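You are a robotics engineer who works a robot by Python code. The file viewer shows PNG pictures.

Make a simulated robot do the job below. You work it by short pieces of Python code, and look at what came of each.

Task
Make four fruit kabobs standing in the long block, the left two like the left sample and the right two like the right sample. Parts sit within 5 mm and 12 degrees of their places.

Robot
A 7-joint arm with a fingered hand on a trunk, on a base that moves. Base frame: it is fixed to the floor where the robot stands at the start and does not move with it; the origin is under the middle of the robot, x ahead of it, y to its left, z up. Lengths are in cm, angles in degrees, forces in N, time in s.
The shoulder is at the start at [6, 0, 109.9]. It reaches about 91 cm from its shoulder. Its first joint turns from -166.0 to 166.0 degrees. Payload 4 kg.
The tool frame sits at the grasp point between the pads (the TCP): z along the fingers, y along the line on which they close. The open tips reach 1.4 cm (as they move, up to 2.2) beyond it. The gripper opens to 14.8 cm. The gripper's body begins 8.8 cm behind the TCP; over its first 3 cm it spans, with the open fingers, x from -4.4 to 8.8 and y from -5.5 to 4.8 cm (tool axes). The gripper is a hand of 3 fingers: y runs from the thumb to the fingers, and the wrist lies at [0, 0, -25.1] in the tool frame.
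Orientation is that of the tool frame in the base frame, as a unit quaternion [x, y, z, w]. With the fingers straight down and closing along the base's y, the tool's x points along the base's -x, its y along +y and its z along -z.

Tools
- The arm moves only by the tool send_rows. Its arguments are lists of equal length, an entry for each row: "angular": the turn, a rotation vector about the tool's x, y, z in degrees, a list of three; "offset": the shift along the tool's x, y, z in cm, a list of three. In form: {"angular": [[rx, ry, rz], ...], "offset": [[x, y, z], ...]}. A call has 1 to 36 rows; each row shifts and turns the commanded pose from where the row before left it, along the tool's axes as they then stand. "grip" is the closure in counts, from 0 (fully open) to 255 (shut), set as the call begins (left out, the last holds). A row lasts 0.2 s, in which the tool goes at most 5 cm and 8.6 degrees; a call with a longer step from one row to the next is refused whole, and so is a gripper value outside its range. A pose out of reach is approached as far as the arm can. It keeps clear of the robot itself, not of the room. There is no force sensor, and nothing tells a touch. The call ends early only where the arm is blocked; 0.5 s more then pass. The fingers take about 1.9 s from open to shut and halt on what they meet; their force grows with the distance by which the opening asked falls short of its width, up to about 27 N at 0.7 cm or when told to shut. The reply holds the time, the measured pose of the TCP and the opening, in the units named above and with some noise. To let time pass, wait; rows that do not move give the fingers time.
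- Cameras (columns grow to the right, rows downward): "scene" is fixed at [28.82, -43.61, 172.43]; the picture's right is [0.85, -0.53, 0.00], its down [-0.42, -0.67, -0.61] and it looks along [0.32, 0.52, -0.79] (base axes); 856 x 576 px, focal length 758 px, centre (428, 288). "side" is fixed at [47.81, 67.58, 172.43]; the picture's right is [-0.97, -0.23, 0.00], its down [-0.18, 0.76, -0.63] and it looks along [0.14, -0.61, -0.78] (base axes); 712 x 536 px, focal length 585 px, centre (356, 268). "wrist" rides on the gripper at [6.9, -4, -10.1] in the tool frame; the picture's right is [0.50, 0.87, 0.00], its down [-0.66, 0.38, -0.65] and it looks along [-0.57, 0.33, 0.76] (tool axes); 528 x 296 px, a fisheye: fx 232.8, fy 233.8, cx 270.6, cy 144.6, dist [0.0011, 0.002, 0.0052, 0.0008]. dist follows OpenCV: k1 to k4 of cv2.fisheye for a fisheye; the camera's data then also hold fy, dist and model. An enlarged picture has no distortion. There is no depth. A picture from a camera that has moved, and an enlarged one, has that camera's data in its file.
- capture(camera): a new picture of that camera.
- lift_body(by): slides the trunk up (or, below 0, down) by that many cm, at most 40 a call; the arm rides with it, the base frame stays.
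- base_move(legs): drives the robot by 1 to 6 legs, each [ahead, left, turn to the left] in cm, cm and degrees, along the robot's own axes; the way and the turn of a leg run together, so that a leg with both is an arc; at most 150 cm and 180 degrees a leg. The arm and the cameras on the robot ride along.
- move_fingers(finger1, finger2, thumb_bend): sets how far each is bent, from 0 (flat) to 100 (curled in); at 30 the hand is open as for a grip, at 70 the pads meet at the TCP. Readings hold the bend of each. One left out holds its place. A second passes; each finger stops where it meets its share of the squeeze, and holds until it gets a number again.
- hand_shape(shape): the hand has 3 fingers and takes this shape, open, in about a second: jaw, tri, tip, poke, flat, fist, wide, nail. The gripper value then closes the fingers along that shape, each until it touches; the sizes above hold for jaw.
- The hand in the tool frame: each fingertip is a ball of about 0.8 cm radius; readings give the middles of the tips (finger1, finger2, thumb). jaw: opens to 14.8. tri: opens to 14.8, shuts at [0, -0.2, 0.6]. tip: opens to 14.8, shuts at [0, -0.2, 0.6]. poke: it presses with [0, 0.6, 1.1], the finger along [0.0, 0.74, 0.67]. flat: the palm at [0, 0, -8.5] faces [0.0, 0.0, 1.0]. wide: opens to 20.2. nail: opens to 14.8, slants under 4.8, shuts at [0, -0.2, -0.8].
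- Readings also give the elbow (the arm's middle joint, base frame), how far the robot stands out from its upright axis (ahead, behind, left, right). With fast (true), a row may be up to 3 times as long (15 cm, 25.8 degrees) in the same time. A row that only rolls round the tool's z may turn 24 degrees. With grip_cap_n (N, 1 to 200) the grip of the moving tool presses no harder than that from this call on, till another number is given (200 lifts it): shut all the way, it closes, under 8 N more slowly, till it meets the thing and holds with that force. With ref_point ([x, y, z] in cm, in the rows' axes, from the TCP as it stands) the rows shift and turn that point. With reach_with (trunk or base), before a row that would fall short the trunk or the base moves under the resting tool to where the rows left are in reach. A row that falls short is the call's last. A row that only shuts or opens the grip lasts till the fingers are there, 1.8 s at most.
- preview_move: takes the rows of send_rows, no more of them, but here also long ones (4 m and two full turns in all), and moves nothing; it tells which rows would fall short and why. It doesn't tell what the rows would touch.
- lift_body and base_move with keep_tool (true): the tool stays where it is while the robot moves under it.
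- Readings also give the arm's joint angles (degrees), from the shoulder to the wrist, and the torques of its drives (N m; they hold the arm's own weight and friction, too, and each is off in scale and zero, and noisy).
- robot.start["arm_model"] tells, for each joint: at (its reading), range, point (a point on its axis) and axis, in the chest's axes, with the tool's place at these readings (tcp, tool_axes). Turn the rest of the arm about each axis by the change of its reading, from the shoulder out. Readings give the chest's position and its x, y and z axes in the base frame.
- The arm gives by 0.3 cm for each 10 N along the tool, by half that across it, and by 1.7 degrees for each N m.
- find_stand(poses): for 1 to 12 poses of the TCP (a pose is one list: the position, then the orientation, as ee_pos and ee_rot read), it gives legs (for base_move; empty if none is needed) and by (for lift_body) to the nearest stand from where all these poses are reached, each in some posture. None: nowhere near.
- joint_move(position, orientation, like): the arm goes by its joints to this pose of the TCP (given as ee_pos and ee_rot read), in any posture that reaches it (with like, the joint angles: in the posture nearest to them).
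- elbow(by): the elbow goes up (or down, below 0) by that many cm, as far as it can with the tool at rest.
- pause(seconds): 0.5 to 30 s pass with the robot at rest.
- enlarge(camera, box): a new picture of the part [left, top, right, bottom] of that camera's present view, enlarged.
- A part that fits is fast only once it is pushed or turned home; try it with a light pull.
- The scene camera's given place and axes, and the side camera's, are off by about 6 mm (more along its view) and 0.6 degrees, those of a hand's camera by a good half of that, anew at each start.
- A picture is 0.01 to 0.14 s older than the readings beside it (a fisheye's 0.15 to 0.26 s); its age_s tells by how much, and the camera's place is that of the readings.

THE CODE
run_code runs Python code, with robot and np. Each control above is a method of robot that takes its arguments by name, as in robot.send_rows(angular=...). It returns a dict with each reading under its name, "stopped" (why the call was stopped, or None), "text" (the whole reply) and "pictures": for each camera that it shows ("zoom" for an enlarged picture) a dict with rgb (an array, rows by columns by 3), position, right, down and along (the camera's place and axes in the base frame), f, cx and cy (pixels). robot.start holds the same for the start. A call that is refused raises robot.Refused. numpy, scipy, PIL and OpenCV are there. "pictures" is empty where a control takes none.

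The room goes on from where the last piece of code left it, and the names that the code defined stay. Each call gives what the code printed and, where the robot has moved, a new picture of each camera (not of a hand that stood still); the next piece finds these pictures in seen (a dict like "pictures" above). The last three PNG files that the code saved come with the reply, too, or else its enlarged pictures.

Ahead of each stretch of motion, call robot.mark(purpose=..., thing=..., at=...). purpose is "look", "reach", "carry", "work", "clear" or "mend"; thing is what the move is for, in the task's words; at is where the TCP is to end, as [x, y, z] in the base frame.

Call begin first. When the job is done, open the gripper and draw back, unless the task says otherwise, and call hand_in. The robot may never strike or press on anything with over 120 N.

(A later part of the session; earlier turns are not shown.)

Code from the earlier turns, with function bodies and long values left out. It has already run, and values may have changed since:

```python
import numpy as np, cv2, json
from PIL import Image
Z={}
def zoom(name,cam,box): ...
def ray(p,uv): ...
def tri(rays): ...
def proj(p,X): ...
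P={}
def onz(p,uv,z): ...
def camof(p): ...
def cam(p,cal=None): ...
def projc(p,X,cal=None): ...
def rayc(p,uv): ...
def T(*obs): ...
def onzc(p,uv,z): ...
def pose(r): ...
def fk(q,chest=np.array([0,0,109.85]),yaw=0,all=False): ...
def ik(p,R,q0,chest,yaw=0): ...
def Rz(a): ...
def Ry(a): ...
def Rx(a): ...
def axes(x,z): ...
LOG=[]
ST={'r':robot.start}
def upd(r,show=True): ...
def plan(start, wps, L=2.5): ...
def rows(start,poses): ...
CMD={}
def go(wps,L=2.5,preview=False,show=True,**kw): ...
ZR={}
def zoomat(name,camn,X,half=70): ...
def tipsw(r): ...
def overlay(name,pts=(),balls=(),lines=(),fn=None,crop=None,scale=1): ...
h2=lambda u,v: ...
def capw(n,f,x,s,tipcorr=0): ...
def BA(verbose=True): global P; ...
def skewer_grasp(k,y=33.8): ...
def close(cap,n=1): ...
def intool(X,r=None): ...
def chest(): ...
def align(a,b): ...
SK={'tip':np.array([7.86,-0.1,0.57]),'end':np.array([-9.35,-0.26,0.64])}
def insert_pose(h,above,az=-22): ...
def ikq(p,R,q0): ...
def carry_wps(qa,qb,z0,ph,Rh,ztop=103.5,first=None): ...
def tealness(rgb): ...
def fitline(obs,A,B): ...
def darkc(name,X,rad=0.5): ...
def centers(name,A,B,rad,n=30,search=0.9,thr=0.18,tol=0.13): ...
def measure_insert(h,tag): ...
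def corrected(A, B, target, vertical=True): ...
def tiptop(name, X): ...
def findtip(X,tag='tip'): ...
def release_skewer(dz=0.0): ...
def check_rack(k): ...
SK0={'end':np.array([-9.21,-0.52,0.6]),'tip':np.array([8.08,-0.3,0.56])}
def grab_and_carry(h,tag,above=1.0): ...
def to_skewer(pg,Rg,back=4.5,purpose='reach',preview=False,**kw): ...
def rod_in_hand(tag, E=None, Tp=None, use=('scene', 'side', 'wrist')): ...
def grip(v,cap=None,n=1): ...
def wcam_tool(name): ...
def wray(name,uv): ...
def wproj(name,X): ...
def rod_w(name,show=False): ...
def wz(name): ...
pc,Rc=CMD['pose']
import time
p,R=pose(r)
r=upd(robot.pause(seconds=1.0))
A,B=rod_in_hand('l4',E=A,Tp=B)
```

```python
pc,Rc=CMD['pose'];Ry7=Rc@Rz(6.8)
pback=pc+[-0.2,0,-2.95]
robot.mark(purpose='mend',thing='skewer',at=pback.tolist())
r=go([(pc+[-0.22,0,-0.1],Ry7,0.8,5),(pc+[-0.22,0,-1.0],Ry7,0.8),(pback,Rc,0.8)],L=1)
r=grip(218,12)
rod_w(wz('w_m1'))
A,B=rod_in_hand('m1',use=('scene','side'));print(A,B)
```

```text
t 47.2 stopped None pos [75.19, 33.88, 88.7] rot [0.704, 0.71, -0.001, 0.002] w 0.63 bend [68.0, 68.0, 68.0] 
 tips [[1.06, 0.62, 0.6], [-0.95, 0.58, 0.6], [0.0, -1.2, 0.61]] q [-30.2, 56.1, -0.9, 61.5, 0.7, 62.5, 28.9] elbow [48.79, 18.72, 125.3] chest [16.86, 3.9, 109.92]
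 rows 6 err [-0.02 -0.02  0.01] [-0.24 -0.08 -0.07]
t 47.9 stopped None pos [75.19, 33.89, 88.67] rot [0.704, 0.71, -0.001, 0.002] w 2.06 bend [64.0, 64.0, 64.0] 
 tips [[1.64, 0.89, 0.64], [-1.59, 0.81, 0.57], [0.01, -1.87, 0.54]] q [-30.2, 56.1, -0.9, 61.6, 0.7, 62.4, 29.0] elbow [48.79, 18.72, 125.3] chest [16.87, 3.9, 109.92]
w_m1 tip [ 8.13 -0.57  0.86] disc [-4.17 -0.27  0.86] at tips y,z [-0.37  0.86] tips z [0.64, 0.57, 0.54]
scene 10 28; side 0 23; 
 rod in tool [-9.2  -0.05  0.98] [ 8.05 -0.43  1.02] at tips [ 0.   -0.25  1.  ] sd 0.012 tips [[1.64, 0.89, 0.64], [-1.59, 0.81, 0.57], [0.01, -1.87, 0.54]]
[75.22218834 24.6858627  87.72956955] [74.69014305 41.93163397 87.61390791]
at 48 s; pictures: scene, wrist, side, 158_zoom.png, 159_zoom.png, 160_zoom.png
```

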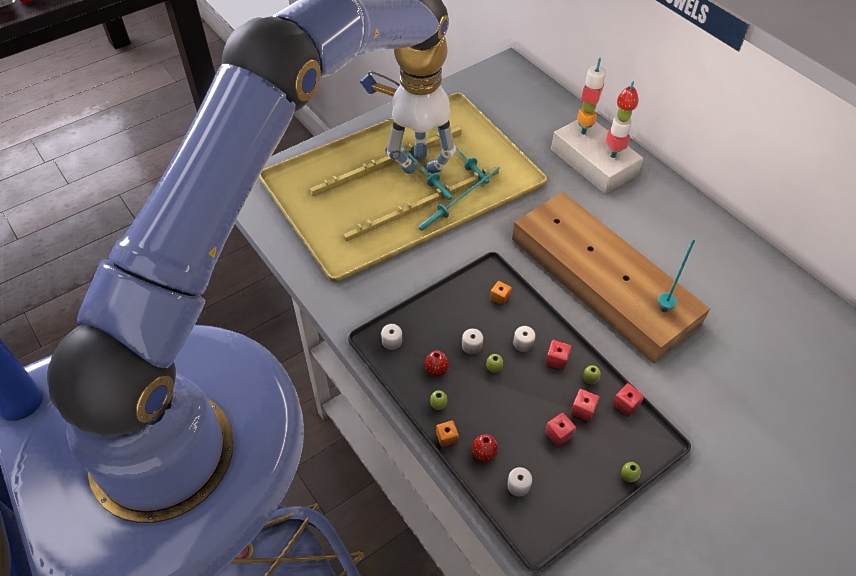

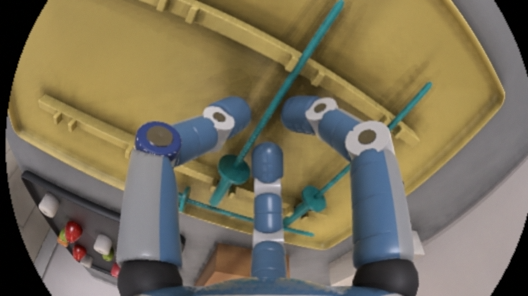

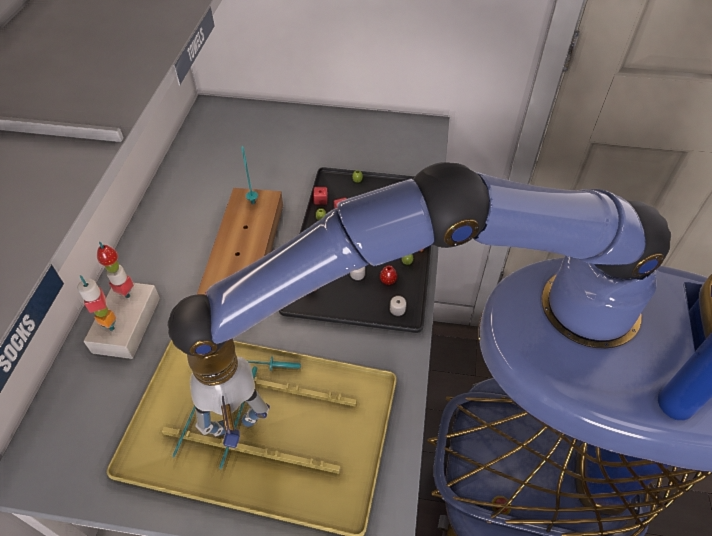

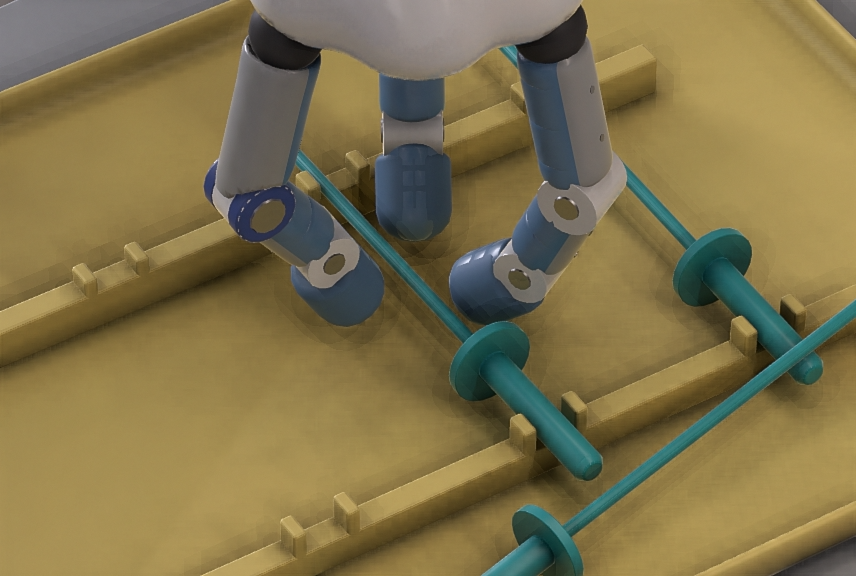

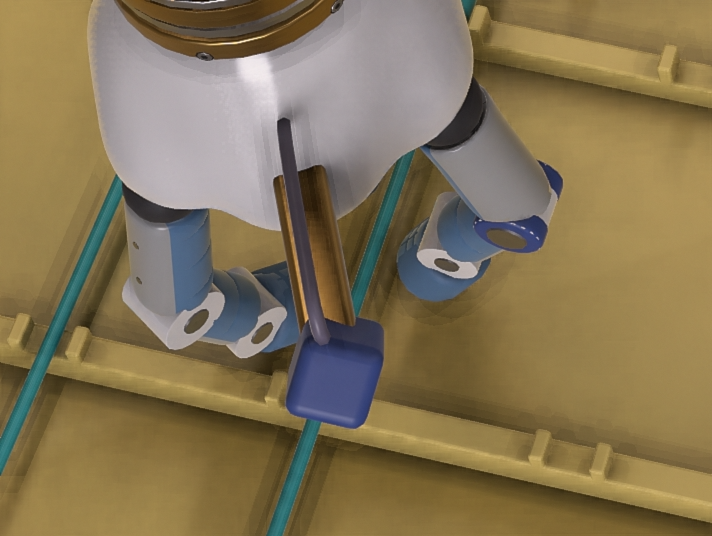

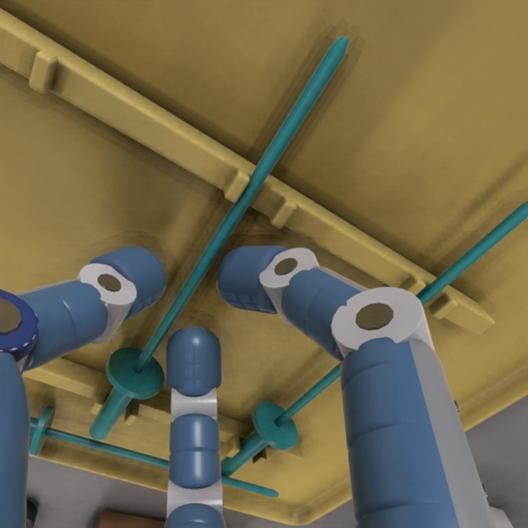

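```python
pc,Rc=CMD['pose']
robot.mark(purpose='mend',thing='skewer',at=(pc+[0,0,-0.18]).tolist())
r=go([(pc+[-0.03,0,-0.18],Rc@Rz(-1.2),0.3)],L=0.6)
_,_,mid=rod_w(wz('w_m2'))
if 0.58<mid[2]<0.76:
    r=grip(255,12);rod_w(wz('w_m3'))
    r=upd(robot.pause(seconds=0.7));rod_w(wz('w_m4'))
```

```text
t 48.4 stopped None pos [75.09, 33.98, 88.52] rot [0.698, 0.716, 0.0, 0.0] w 2.03 bend [64.0, 64.0, 64.0] 
 tips [[1.64, 0.89, 0.64], [-1.59, 0.81, 0.57], [0.01, -1.87, 0.54]] q [-30.2, 56.2, -0.7, 61.7, 0.5, 62.1, 28.1] elbow [48.96, 18.76, 125.39] chest [16.87, 3.9, 109.92]
 rows 1 err [-0.09  0.08  0.01] [ 0.   0.  -0.3]
w_m2 tip [ 8.08 -0.45  0.76] disc [-4.22 -0.25  0.76] at tips y,z [-0.32  0.76] tips z [0.64, 0.57, 0.54]
t 49.5 stopped None pos [75.1, 33.96, 88.53] rot [0.698, 0.716, 0.0, 0.0] w 0.16 bend [69.0, 70.0, 69.0] 
 tips [[0.85, 0.49, 0.54], [-0.57, 0.56, 0.69], [-0.06, -1.16, 0.64]] q [-30.2, 56.2, -0.7, 61.7, 0.5, 62.1, 28.1] elbow [48.96, 18.76, 125.39] chest [16.87, 3.9, 109.92]
w_m3 tip [ 8.06 -0.38  0.66] disc [-4.24 -0.19  0.66] at tips y,z [-0.26  0.66] tips z [0.54, 0.69, 0.64]
t 50.2 stopped None pos [75.1, 33.97, 88.52] rot [0.698, 0.716, 0.0, 0.0] w 0.02 bend [70.0, 70.0, 70.0] 
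 tips [[0.48, 0.5, 0.65], [-0.64, 0.53, 0.55], [-0.04, -0.89, 0.73]] q [-30.2, 56.2, -0.7, 61.7, 0.5, 62.1, 28.1] elbow [48.96, 18.76, 125.39] chest [16.87, 3.9, 109.92]
w_m4 tip [ 8.02 -0.15  0.49] disc [-4.28 -0.27  0.49] at tips y,z [-0.23  0.49] tips z [0.65, 0.55, 0.73]
at 50 s; pictures: scene, wrist, side, 163_zoom.png, 165_zoom.png, 167_zoom.png
```

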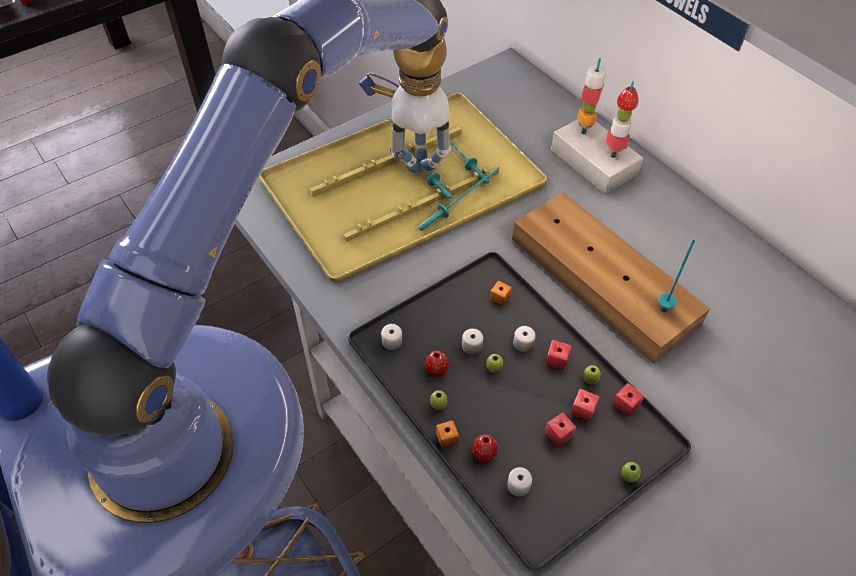

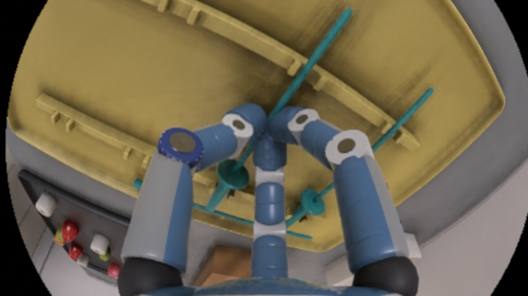

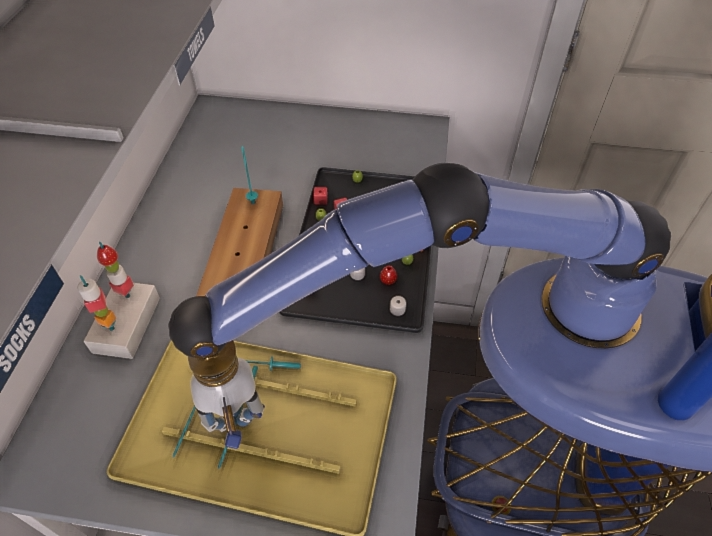

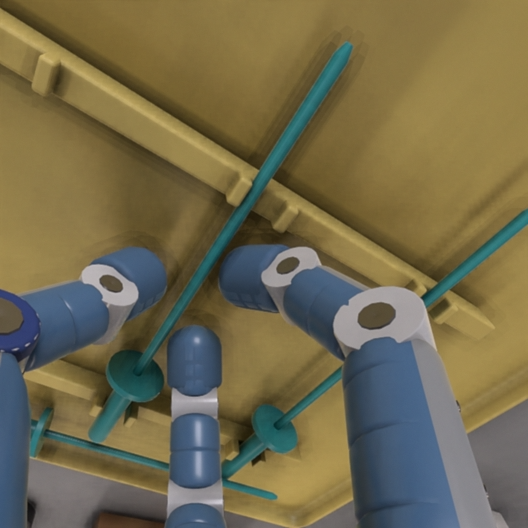

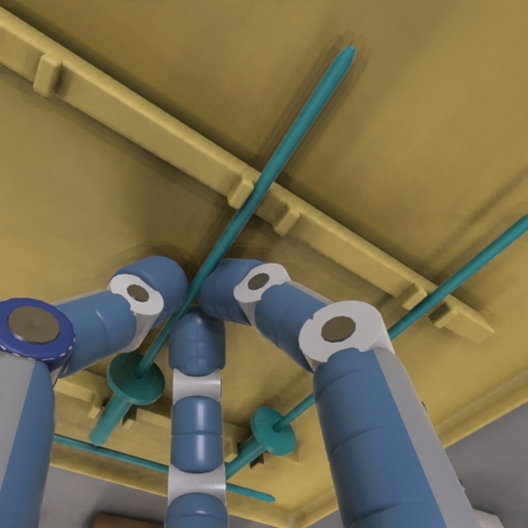

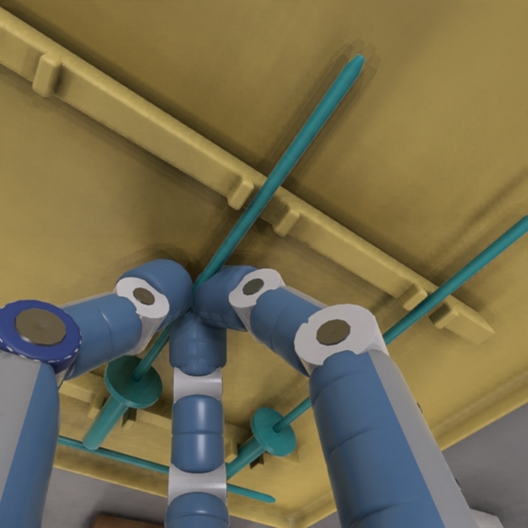

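```python
r=upd(robot.pause(seconds=1.5));rod_w(wz('w_m5'))
Image.fromarray(np.hstack([Z[n]['rgb'][230:390,110:290] for n in ('w_m4','w_m5','w_i1')])).resize((1620,480),Image.BICUBIC).save('a.png')
p,R=pose(r);zoomat('s_l','scene',p,72);Image.fromarray(Z['s_l']['rgb']).save('b.png')
```

```text
t 51.7 stopped None pos [75.1, 33.97, 88.53] rot [0.698, 0.716, 0.0, 0.0] w 0.03 bend [70.0, 70.0, 70.0] 
 tips [[0.48, 0.5, 0.65], [-0.64, 0.53, 0.55], [-0.05, -0.92, 0.65]] q [-30.2, 56.2, -0.7, 61.7, 0.5, 62.1, 28.1] elbow [48.96, 18.76, 125.39] chest [16.87, 3.9, 109.92]
w_m5 tip [ 8.03 -0.16  0.49] disc [-4.27 -0.25  0.49] at tips y,z [-0.22  0.49] tips z [0.65, 0.55, 0.65]
at 52 s; pictures: scene, wrist, side, a.png, b.png
```

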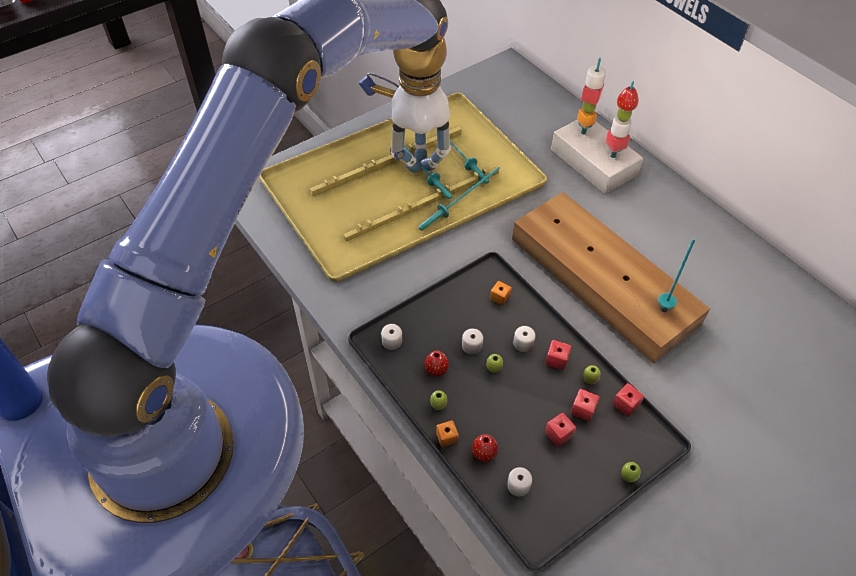

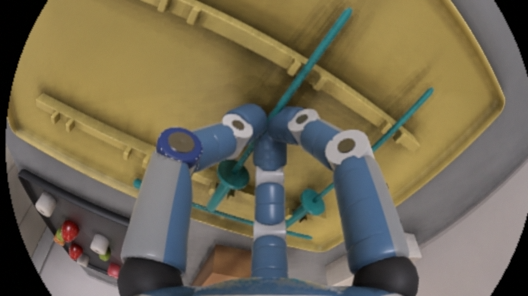

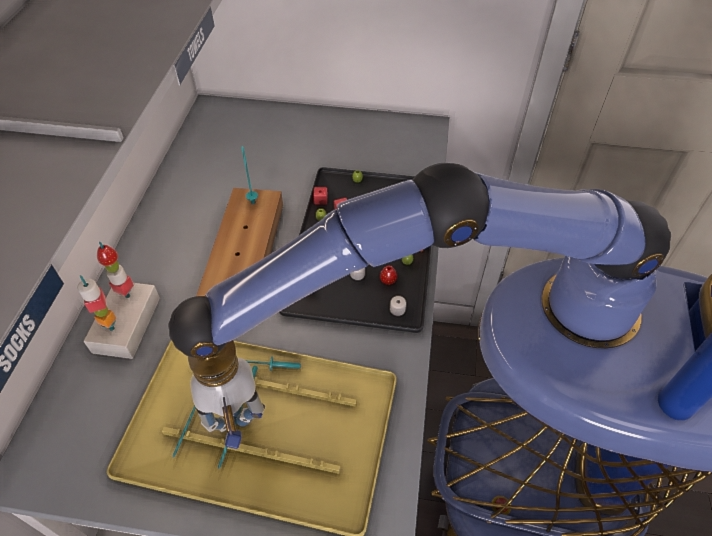

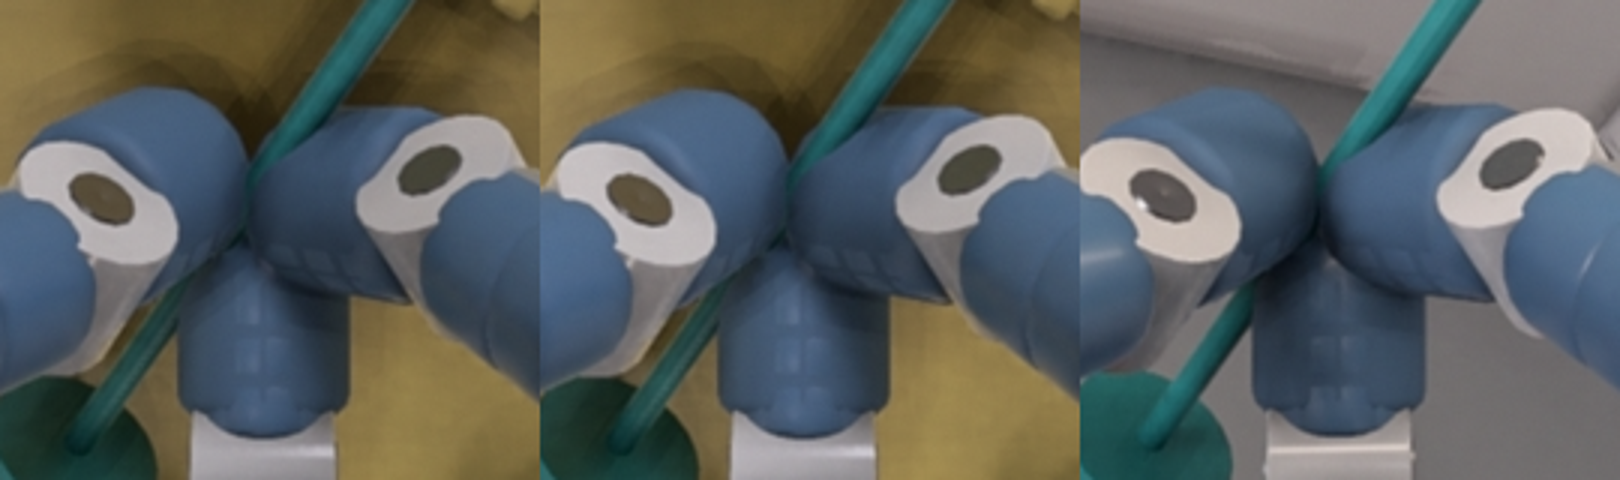

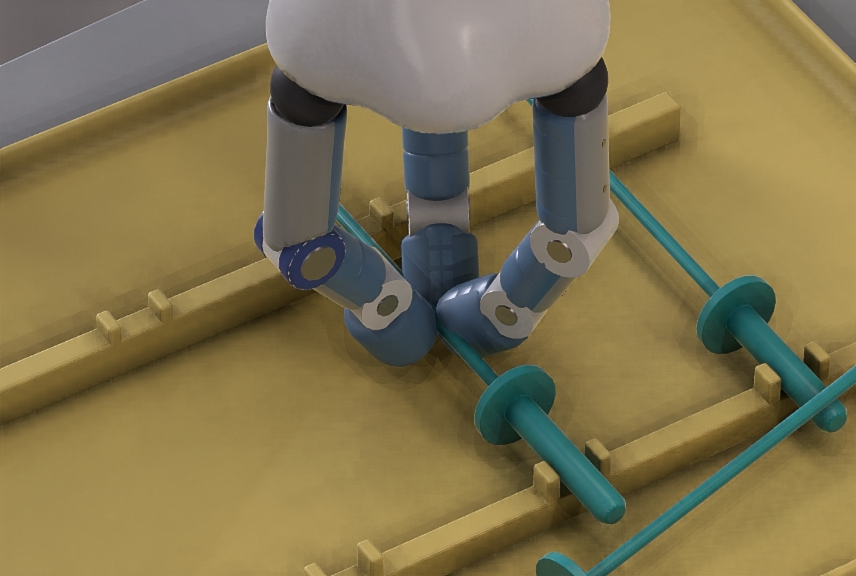

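```python
pc,Rc=CMD['pose']
robot.mark(purpose='carry',thing='skewer',at=(pc+[0,0,3]).tolist())
r=go([(pc+[0,0,3],Rc,0.8)],L=2)
rod_w(wz('w_l1'))
A,B=rod_in_hand('l5',use=('scene','side'));print(A,B)
```

```text
t 53.2 stopped None pos [75.02, 33.77, 91.4] rot [0.698, 0.716, 0.0, 0.0] w 0.03 bend [70.0, 70.0, 70.0] 
 tips [[0.48, 0.5, 0.65], [-0.59, 0.59, 0.53], [0.0, -0.89, 0.64]] q [-30.1, 53.8, -0.7, 61.0, 0.5, 65.3, 28.0] elbow [48.16, 18.52, 127.03] chest [16.86, 3.89, 109.92]
 rows 6 err [-0.16 -0.13 -0.11] [ 0.   0.  -0.3]
w_l1 tip [ 7.96 -0.64 -0.5 ] disc [-4.34 -0.32 -0.5 ] at tips y,z [-0.43 -0.5 ] tips z [0.65, 0.53, 0.64]
scene 15 3; side 0 12; 
 rod in tool [-9.2   0.07  0.6 ] [ 8.05 -0.01  0.82] at tips [0.   0.03 0.72] sd 0.002 tips [[0.48, 0.5, 0.65], [-0.59, 0.59, 0.53], [0.0, -0.89, 0.64]]
[75.32653764 24.57482343 90.79779569] [74.80116712 41.81703709 90.58058399]
at 53 s; pictures: scene, wrist, side, 175_zoom.png, 176_zoom.png, 177_zoom.png
```

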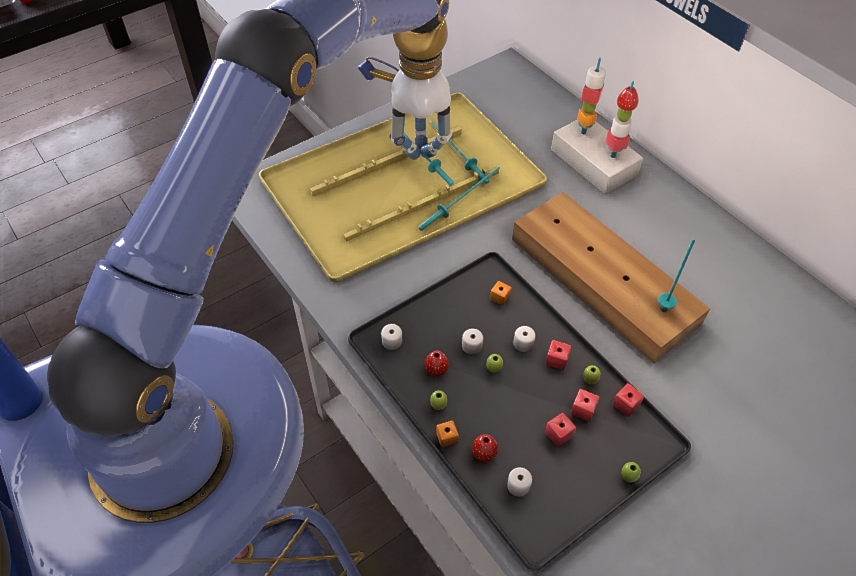

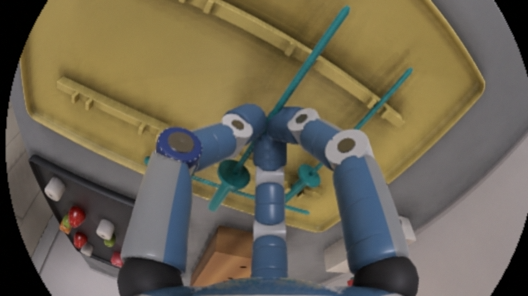

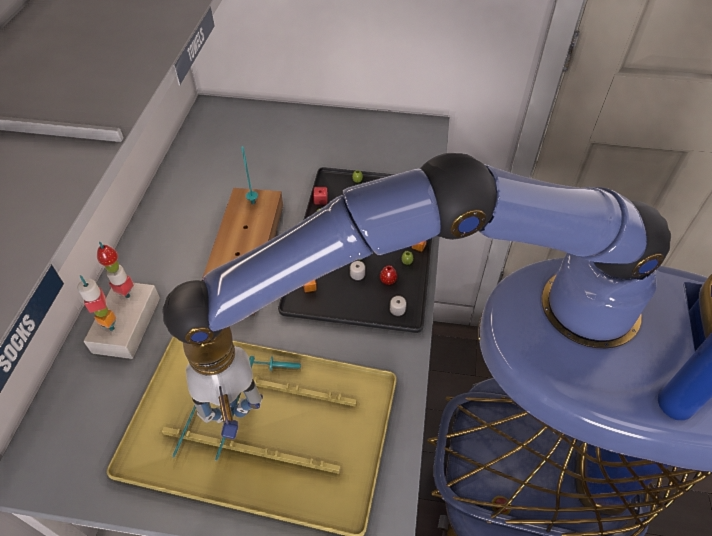

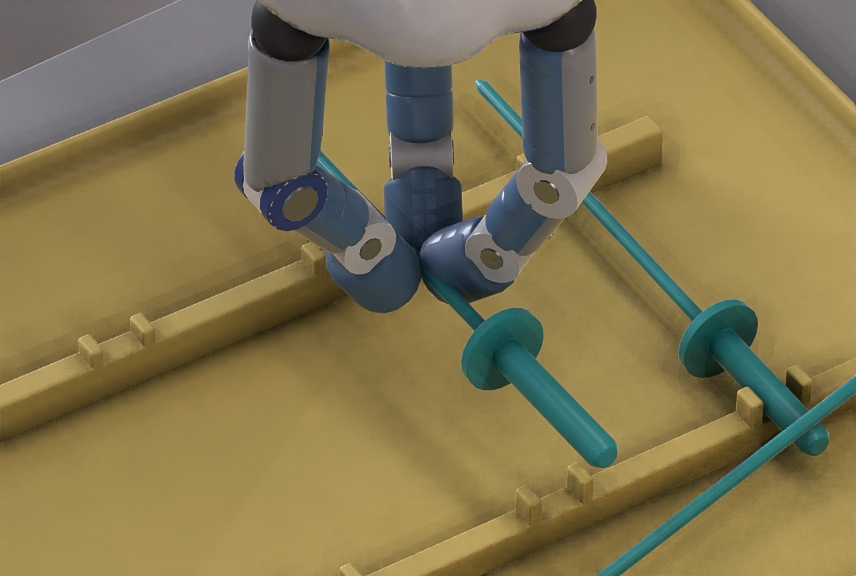

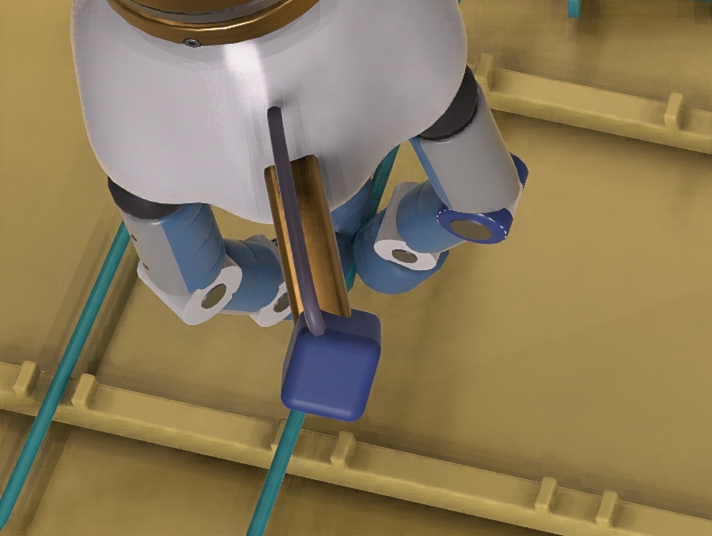

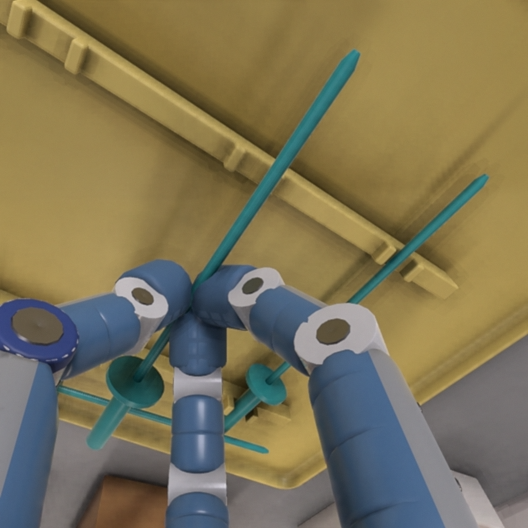

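```python
def carry_skewer(h,tag,above=1.0,first=None,ztop=103.5):
    SK.update({k:v.copy() for k,v in SK0.items()})
    pc,Rc=CMD['pose'];p2=pc+[0,0,2]
    qa,_=ikq(p2,Rc,np.array(ST['r']['joint angles']))
    ph,Rh=insert_pose(P[h],above)
    qb,e=ikq(ph,Rh,np.array([0,45,0,120,0,-75,90.]))
    wps=carry_wps(qa,qb,p2[2],ph,Rh,first=[(p2,Rc,1.8)],ztop=ztop)
    wps=[(w[0],w[1],min(w[2],3.8),6.5) for w in wps]
    poses=plan(CMD['pose'],wps,3);print('handle end z',np.array([(p+R@SK['end'])[2] for p,R in poses]).round(1),'max x',max(p[0] for p,R in poses).round(1))
    robot.mark(purpose='carry',thing='skewer',at=ph.tolist())
    r=go(wps,L=3)
    return look_insert(h,tag)
def look_insert(h,tag):
    A,B=measure_insert(h,tag);t,e=findtip(B);print('tip',t.round(2),np.round(e,2))
    u=(B-A)/np.linalg.norm(B-A);s=(t-B)@u
    for s_ in 'sd': overlay(f'{s_}_{tag}a',pts=[A+u*s,P[h]],lines=[[A,B]],fn=f'{s_}.png')
    print('offset of end from hole',(A+u*s-P[h]).round(2))
    return A+u*s,B+u*s
SK0={'end':np.array([-9.25,-0.35,0.5]),'tip':np.array([8.05,-0.35,0.62])}
A,B=carry_skewer('h3','j2')
```

```text
handle end z [91.3 92.1 93.  94.  94.8 95.4 95.9 96.3 96.7 96.9 97.  96.9 96.8 96.5
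 96.2 95.8 95.5 95.1 94.8 94.6 94.3 93.6 92.7 91.8 91.3 91.1] max x 91.9
t 58.7 stopped None pos [85.71, -2.59, 100.25] rot [0.691, -0.134, 0.697, 0.134] w 0.05 bend [71.0, 71.0, 70.0] 
 tips [[0.5, 0.16, 0.47], [-0.49, 0.3, 0.51], [0.05, -0.74, 0.46]] q [-10.9, 47.5, -8.1, 116.6, 28.6, -73.4, 87.7] elbow [49.59, 8.4, 130.05] chest [16.86, 3.88, 109.97]
 rows 26 err [-0.05 -0.01 -0.07] [ 0.06 -0.11  0.14]
scene 0 0 widths [0 0]
  hole [404.7 369.1] 1.04 [-0.4  0. ]
side 0 0 widths [0 0]
  hole [371.2 331.6] 1.03 [-0.2 -0.6]
end [86.38 -2.47 91.01] tip [ 86.35  -2.48 108.31] sd nan tilt [-0.11 -0.06] in tool [-9.25 -0.35  0.5 ] [ 8.05 -0.35  0.62]
hole (array([86.41449109, -2.46782501, 90.09101442]), [np.float64(0.012512956846518318), np.float64(0.012512956846506754)])
tip [ 82.12   0.76 113.11] [0.09 0.09]
offset of end from hole [-0.05 -0.    5.74]
at 59 s; pictures: scene, wrist, side, s.png, d.png
```

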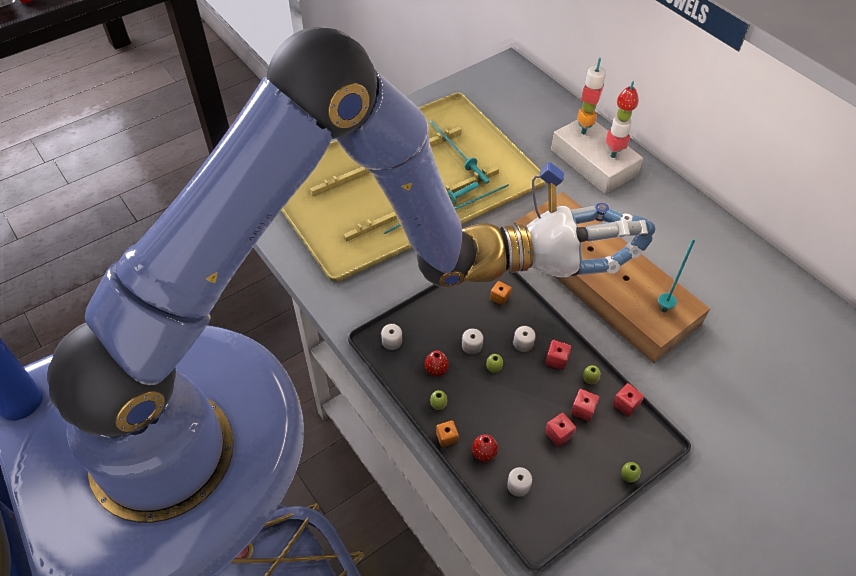

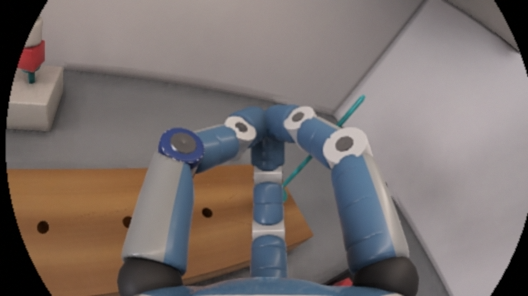

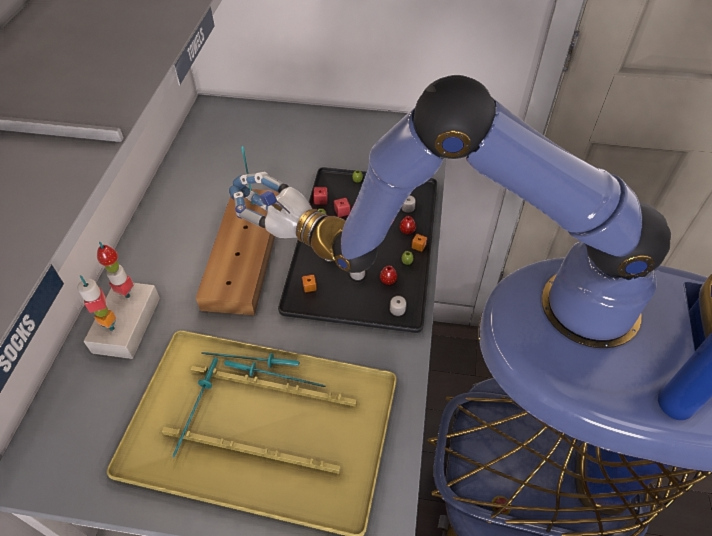

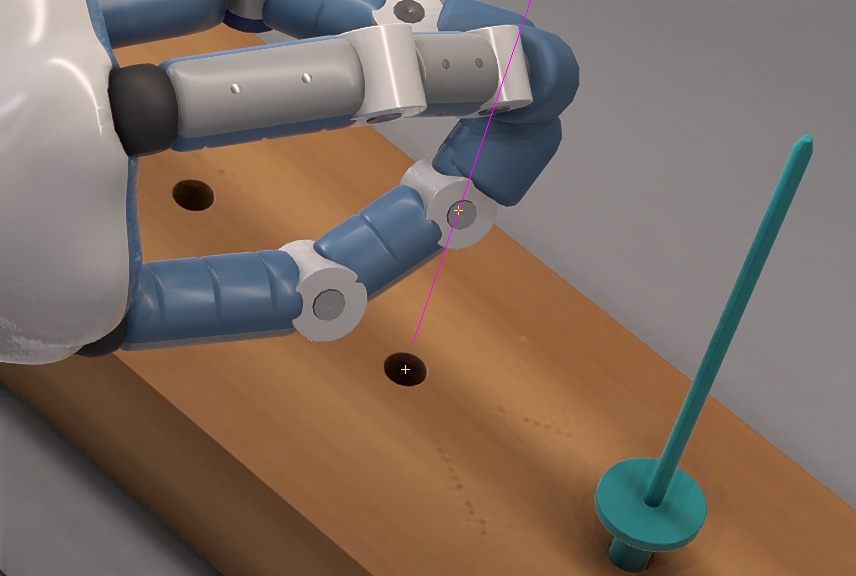

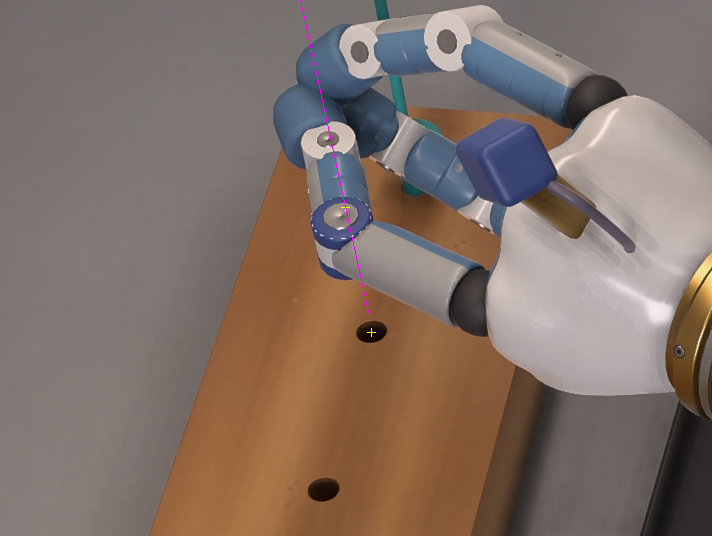

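```python
zoom('d_drop','side',[185,330,335,410]);zoom('s_drop','scene',[380,120,530,250])
for n in('s_m1','s_l'): print(n,Z[n]['cx'],Z[n]['cy'],Z[n]['f'])
print([(l['time'],l['gripper_width'],l['bend']) for l in LOG])
```

```text
s_m1 457.7 1003.5 4503.0
s_l 481.4 1051.1 4503.0
[(2.0, 14.78, [30.0, 30.0, 30.0]), (6.1, 3.58, [61.0, 61.0, 60.0]), (7.8, 2.71, [63.0, 63.0, 63.0]), (9.3, 0.41, [70.0, 70.0, 68.0]), (11.0, 0.41, [71.0, 71.0, 68.0]), (15.6, 0.41, [71.0, 71.0, 68.0]), (16.8, 0.41, [71.0, 71.0, 68.0]), (18.7, 0.41, [71.0, 71.0, 68.0]), (19.5, 0.39, [71.0, 71.0, 68.0]), (20.5, 0.39, [71.0, 71.0, 68.0]), (20.9, 0.39, [71.0, 71.0, 68.0]), (22.4, 2.63, [64.0, 63.0, 63.0]), (27.9, 2.64, [63.0, 63.0, 63.0]), (29.2, 0.44, [70.0, 69.0, 68.0]), (34.6, 0.0, [70.0, 71.0, 70.0]), (39.9, 2.59, [63.0, 63.0, 63.0]), (40.5, 2.59, [63.0, 63.0, 63.0]), (41.8, 0.77, [70.0, 70.0, 68.0]), (43.5, 0.85, [70.0, 69.0, 68.0]), (44.5, 0.64, [69.0, 68.0, 68.0]), (45.5, 0.73, [70.0, 70.0, 68.0]), (47.2, 0.63, [68.0, 68.0, 68.0]), (47.9, 2.06, [64.0, 64.0, 64.0]), (48.4, 2.03, [64.0, 64.0, 64.0]), (49.5, 0.16, [69.0, 70.0, 69.0]), (50.2, 0.02, [70.0, 70.0, 70.0]), (51.7, 0.03, [70.0, 70.0, 70.0]), (53.2, 0.03, [70.0, 70.0, 70.0]), (58.7, 0.05, [71.0, 71.0, 70.0])]
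at 59 s; pictures: 187_zoom.png, 188_zoom.png
```

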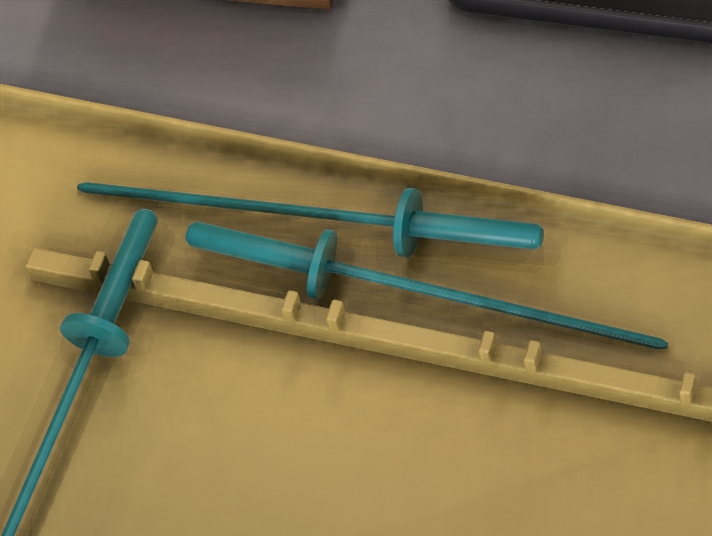

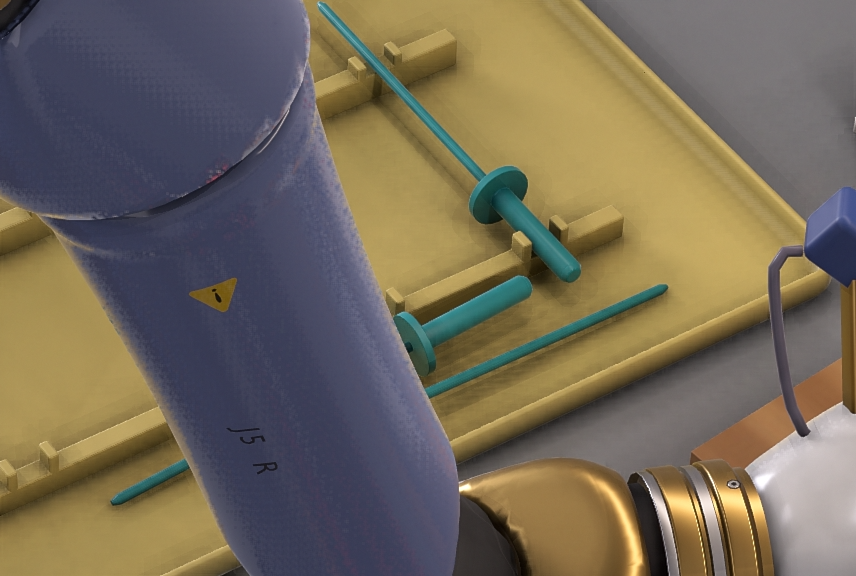

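```python
for nm,a,b in [('k2 tip',(78,187),(667,288)),('k3 tip',(667,344),(112,502)),('k3 end',(194,235),(524,287)),('k3 disc',(322,263.5),(415,343)),('k4 disc',(95,335),(498,195)),('k4 end',(147,219),(571,272)),
                ('rail corner',(34,249),(623,219)),('prong k4 R',(100,254),(558,219))]:
    X,e=T(('d_drop',a),('s_drop',b));print(nm,X.round(2),np.round(e,2))
print('k2 disc',[onzc('d_drop',(408,221.5),z).round(2) for z in(87.5,87.7)],'k2 end',[onzc('d_drop',(538,236.5),z).round(2) for z in(88,88.2)])
print('rim top', [onzc('d_drop',(408,163),z).round(2) for z in(87,87.3,87.6)],[onzc('s_drop',(600,385),z).round(2) for z in(87,87.3,87.6)])
print('rail top edges',[onzc('d_drop',uv,87.45).round(2) for uv in[(400,322),(400,335)]])
print(robot.start.keys())
```

```text
k2 tip [85.48 23.67 86.42] [0.01 0.01]
k3 tip [63.28 24.98 86.53] [0.02 0.02]
k3 end [80.22 25.25 87.8 ] [0.01 0.01]
k3 disc [75.6  25.17 87.51] [0.01 0.01]
k4 disc [82.06 29.66 87.81] [0.02 0.02]
k4 end [82.07 25.02 87.79] [0.02 0.02]
rail corner [85.64 26.77 87.22] [0.03 0.03]
prong k4 R [82.84 27.   88.4 ] [0.02 0.02]
k2 disc [array([73.21, 22.91, 87.5 ]), array([73.15, 23.02, 87.7 ])] k2 end [array([68.47, 22.72, 88.  ]), array([68.42, 22.83, 88.2 ])]
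rim top [array([74.11, 20.37, 87.  ]), array([74.02, 20.54, 87.3 ]), array([73.92, 20.7 , 87.6 ])] [array([80.32, 20.52, 87.  ]), array([80.13, 20.3 , 87.3 ]), array([79.95, 20.07, 87.6 ])]
rail top edges [array([72.25, 26.68, 87.45]), array([72.09, 27.15, 87.45])]
dict_keys(['stopped', 'text', 'time', 'ee_pos', 'ee_rot', 'gripper_width', 'shape', 'bend', 'fingertips', 'joint angles', 'joint torques', 'elbow', 'trunk travel left (down, up)', 'robot x, y, heading', 'stands out', 'chest position', 'chest axes', 'pictures', 'arm_model'])
at 59 s; pictures: none, as the robot has not moved
```

```python
P['k4d']=np.array([82.06,29.66,87.81]);P['k4e']=np.array([82.07,25.02,87.79])
zoomat('d_k4','side',P['k4t'],60)
E=P['k4d']+[0,-5,0];Tp=P['k4t'];u=(Tp-E)/np.linalg.norm(Tp-E)
zoomat('s_k4','scene',P['k4d']+[0,5,0],72);zoomat('d_k4','side',P['k4d']+[0,4,0],65)
obs=[]
for s in 'sd':
    o=centers(s+'_k4',E+u*6,E+u*16.3,0.195,n=40,thr=0.12,tol=0.07)+centers(s+'_k4',E+u*0.6,E+u*3.8,0.405,n=15,thr=0.12,tol=0.07);obs+=o;print(len(o))
A,B,sd=fitline(obs,E,Tp);print(A,B,sd)
u=(B-A)/np.linalg.norm(B-A);c=A+u*(33.9-A[1])/u[1]
Rg=Ry(-14)@axes(u,[0,0,-1]);pg=c-Rg@np.array([0,-0.33,0.72]);print(c,pg)
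poses=to_skewer(pg,Rg,back=0,preview=True);print(np.array([p for p,R in poses]).round(1)[::2])
```

```text
47
55
[82.18481571 24.65979437 87.62997511] [82.14705982 41.9633452  87.61822734] 0.006333219760293173
[82.16465383 33.9        87.62370172] [82.31066689 33.90072005 88.40214868]
qb [-30.  53.  -0.  61.  -8.  54.  34.] 0.00021730377426276934
23 rows: every row is in reach
fingertips at the last pose, as now bent (base frame): [[82.6, 34.4, 88.0], [82.7, 33.4, 88.0], [81.8, 33.9, 87.7]]
[[ 85.8  -1.8 100.4]
 [ 85.8   3.5 100.7]
 [ 85.8  10.3 101. ]
 [ 85.8  16.8 100.9]
 [ 85.8  22.4 100.5]
 [ 85.8  27.   99.6]
 [ 85.8  30.4  98.3]
 [ 84.8  32.6  96.6]
 [ 82.7  33.6  94.7]
 [ 81.5  33.9  92.4]
 [ 82.   33.9  89.6]
 [ 82.3  33.9  88.4]]
at 59 s; pictures: scene, wrist, side, 189_zoom.png, 190_zoom.png, 191_zoom.png
```

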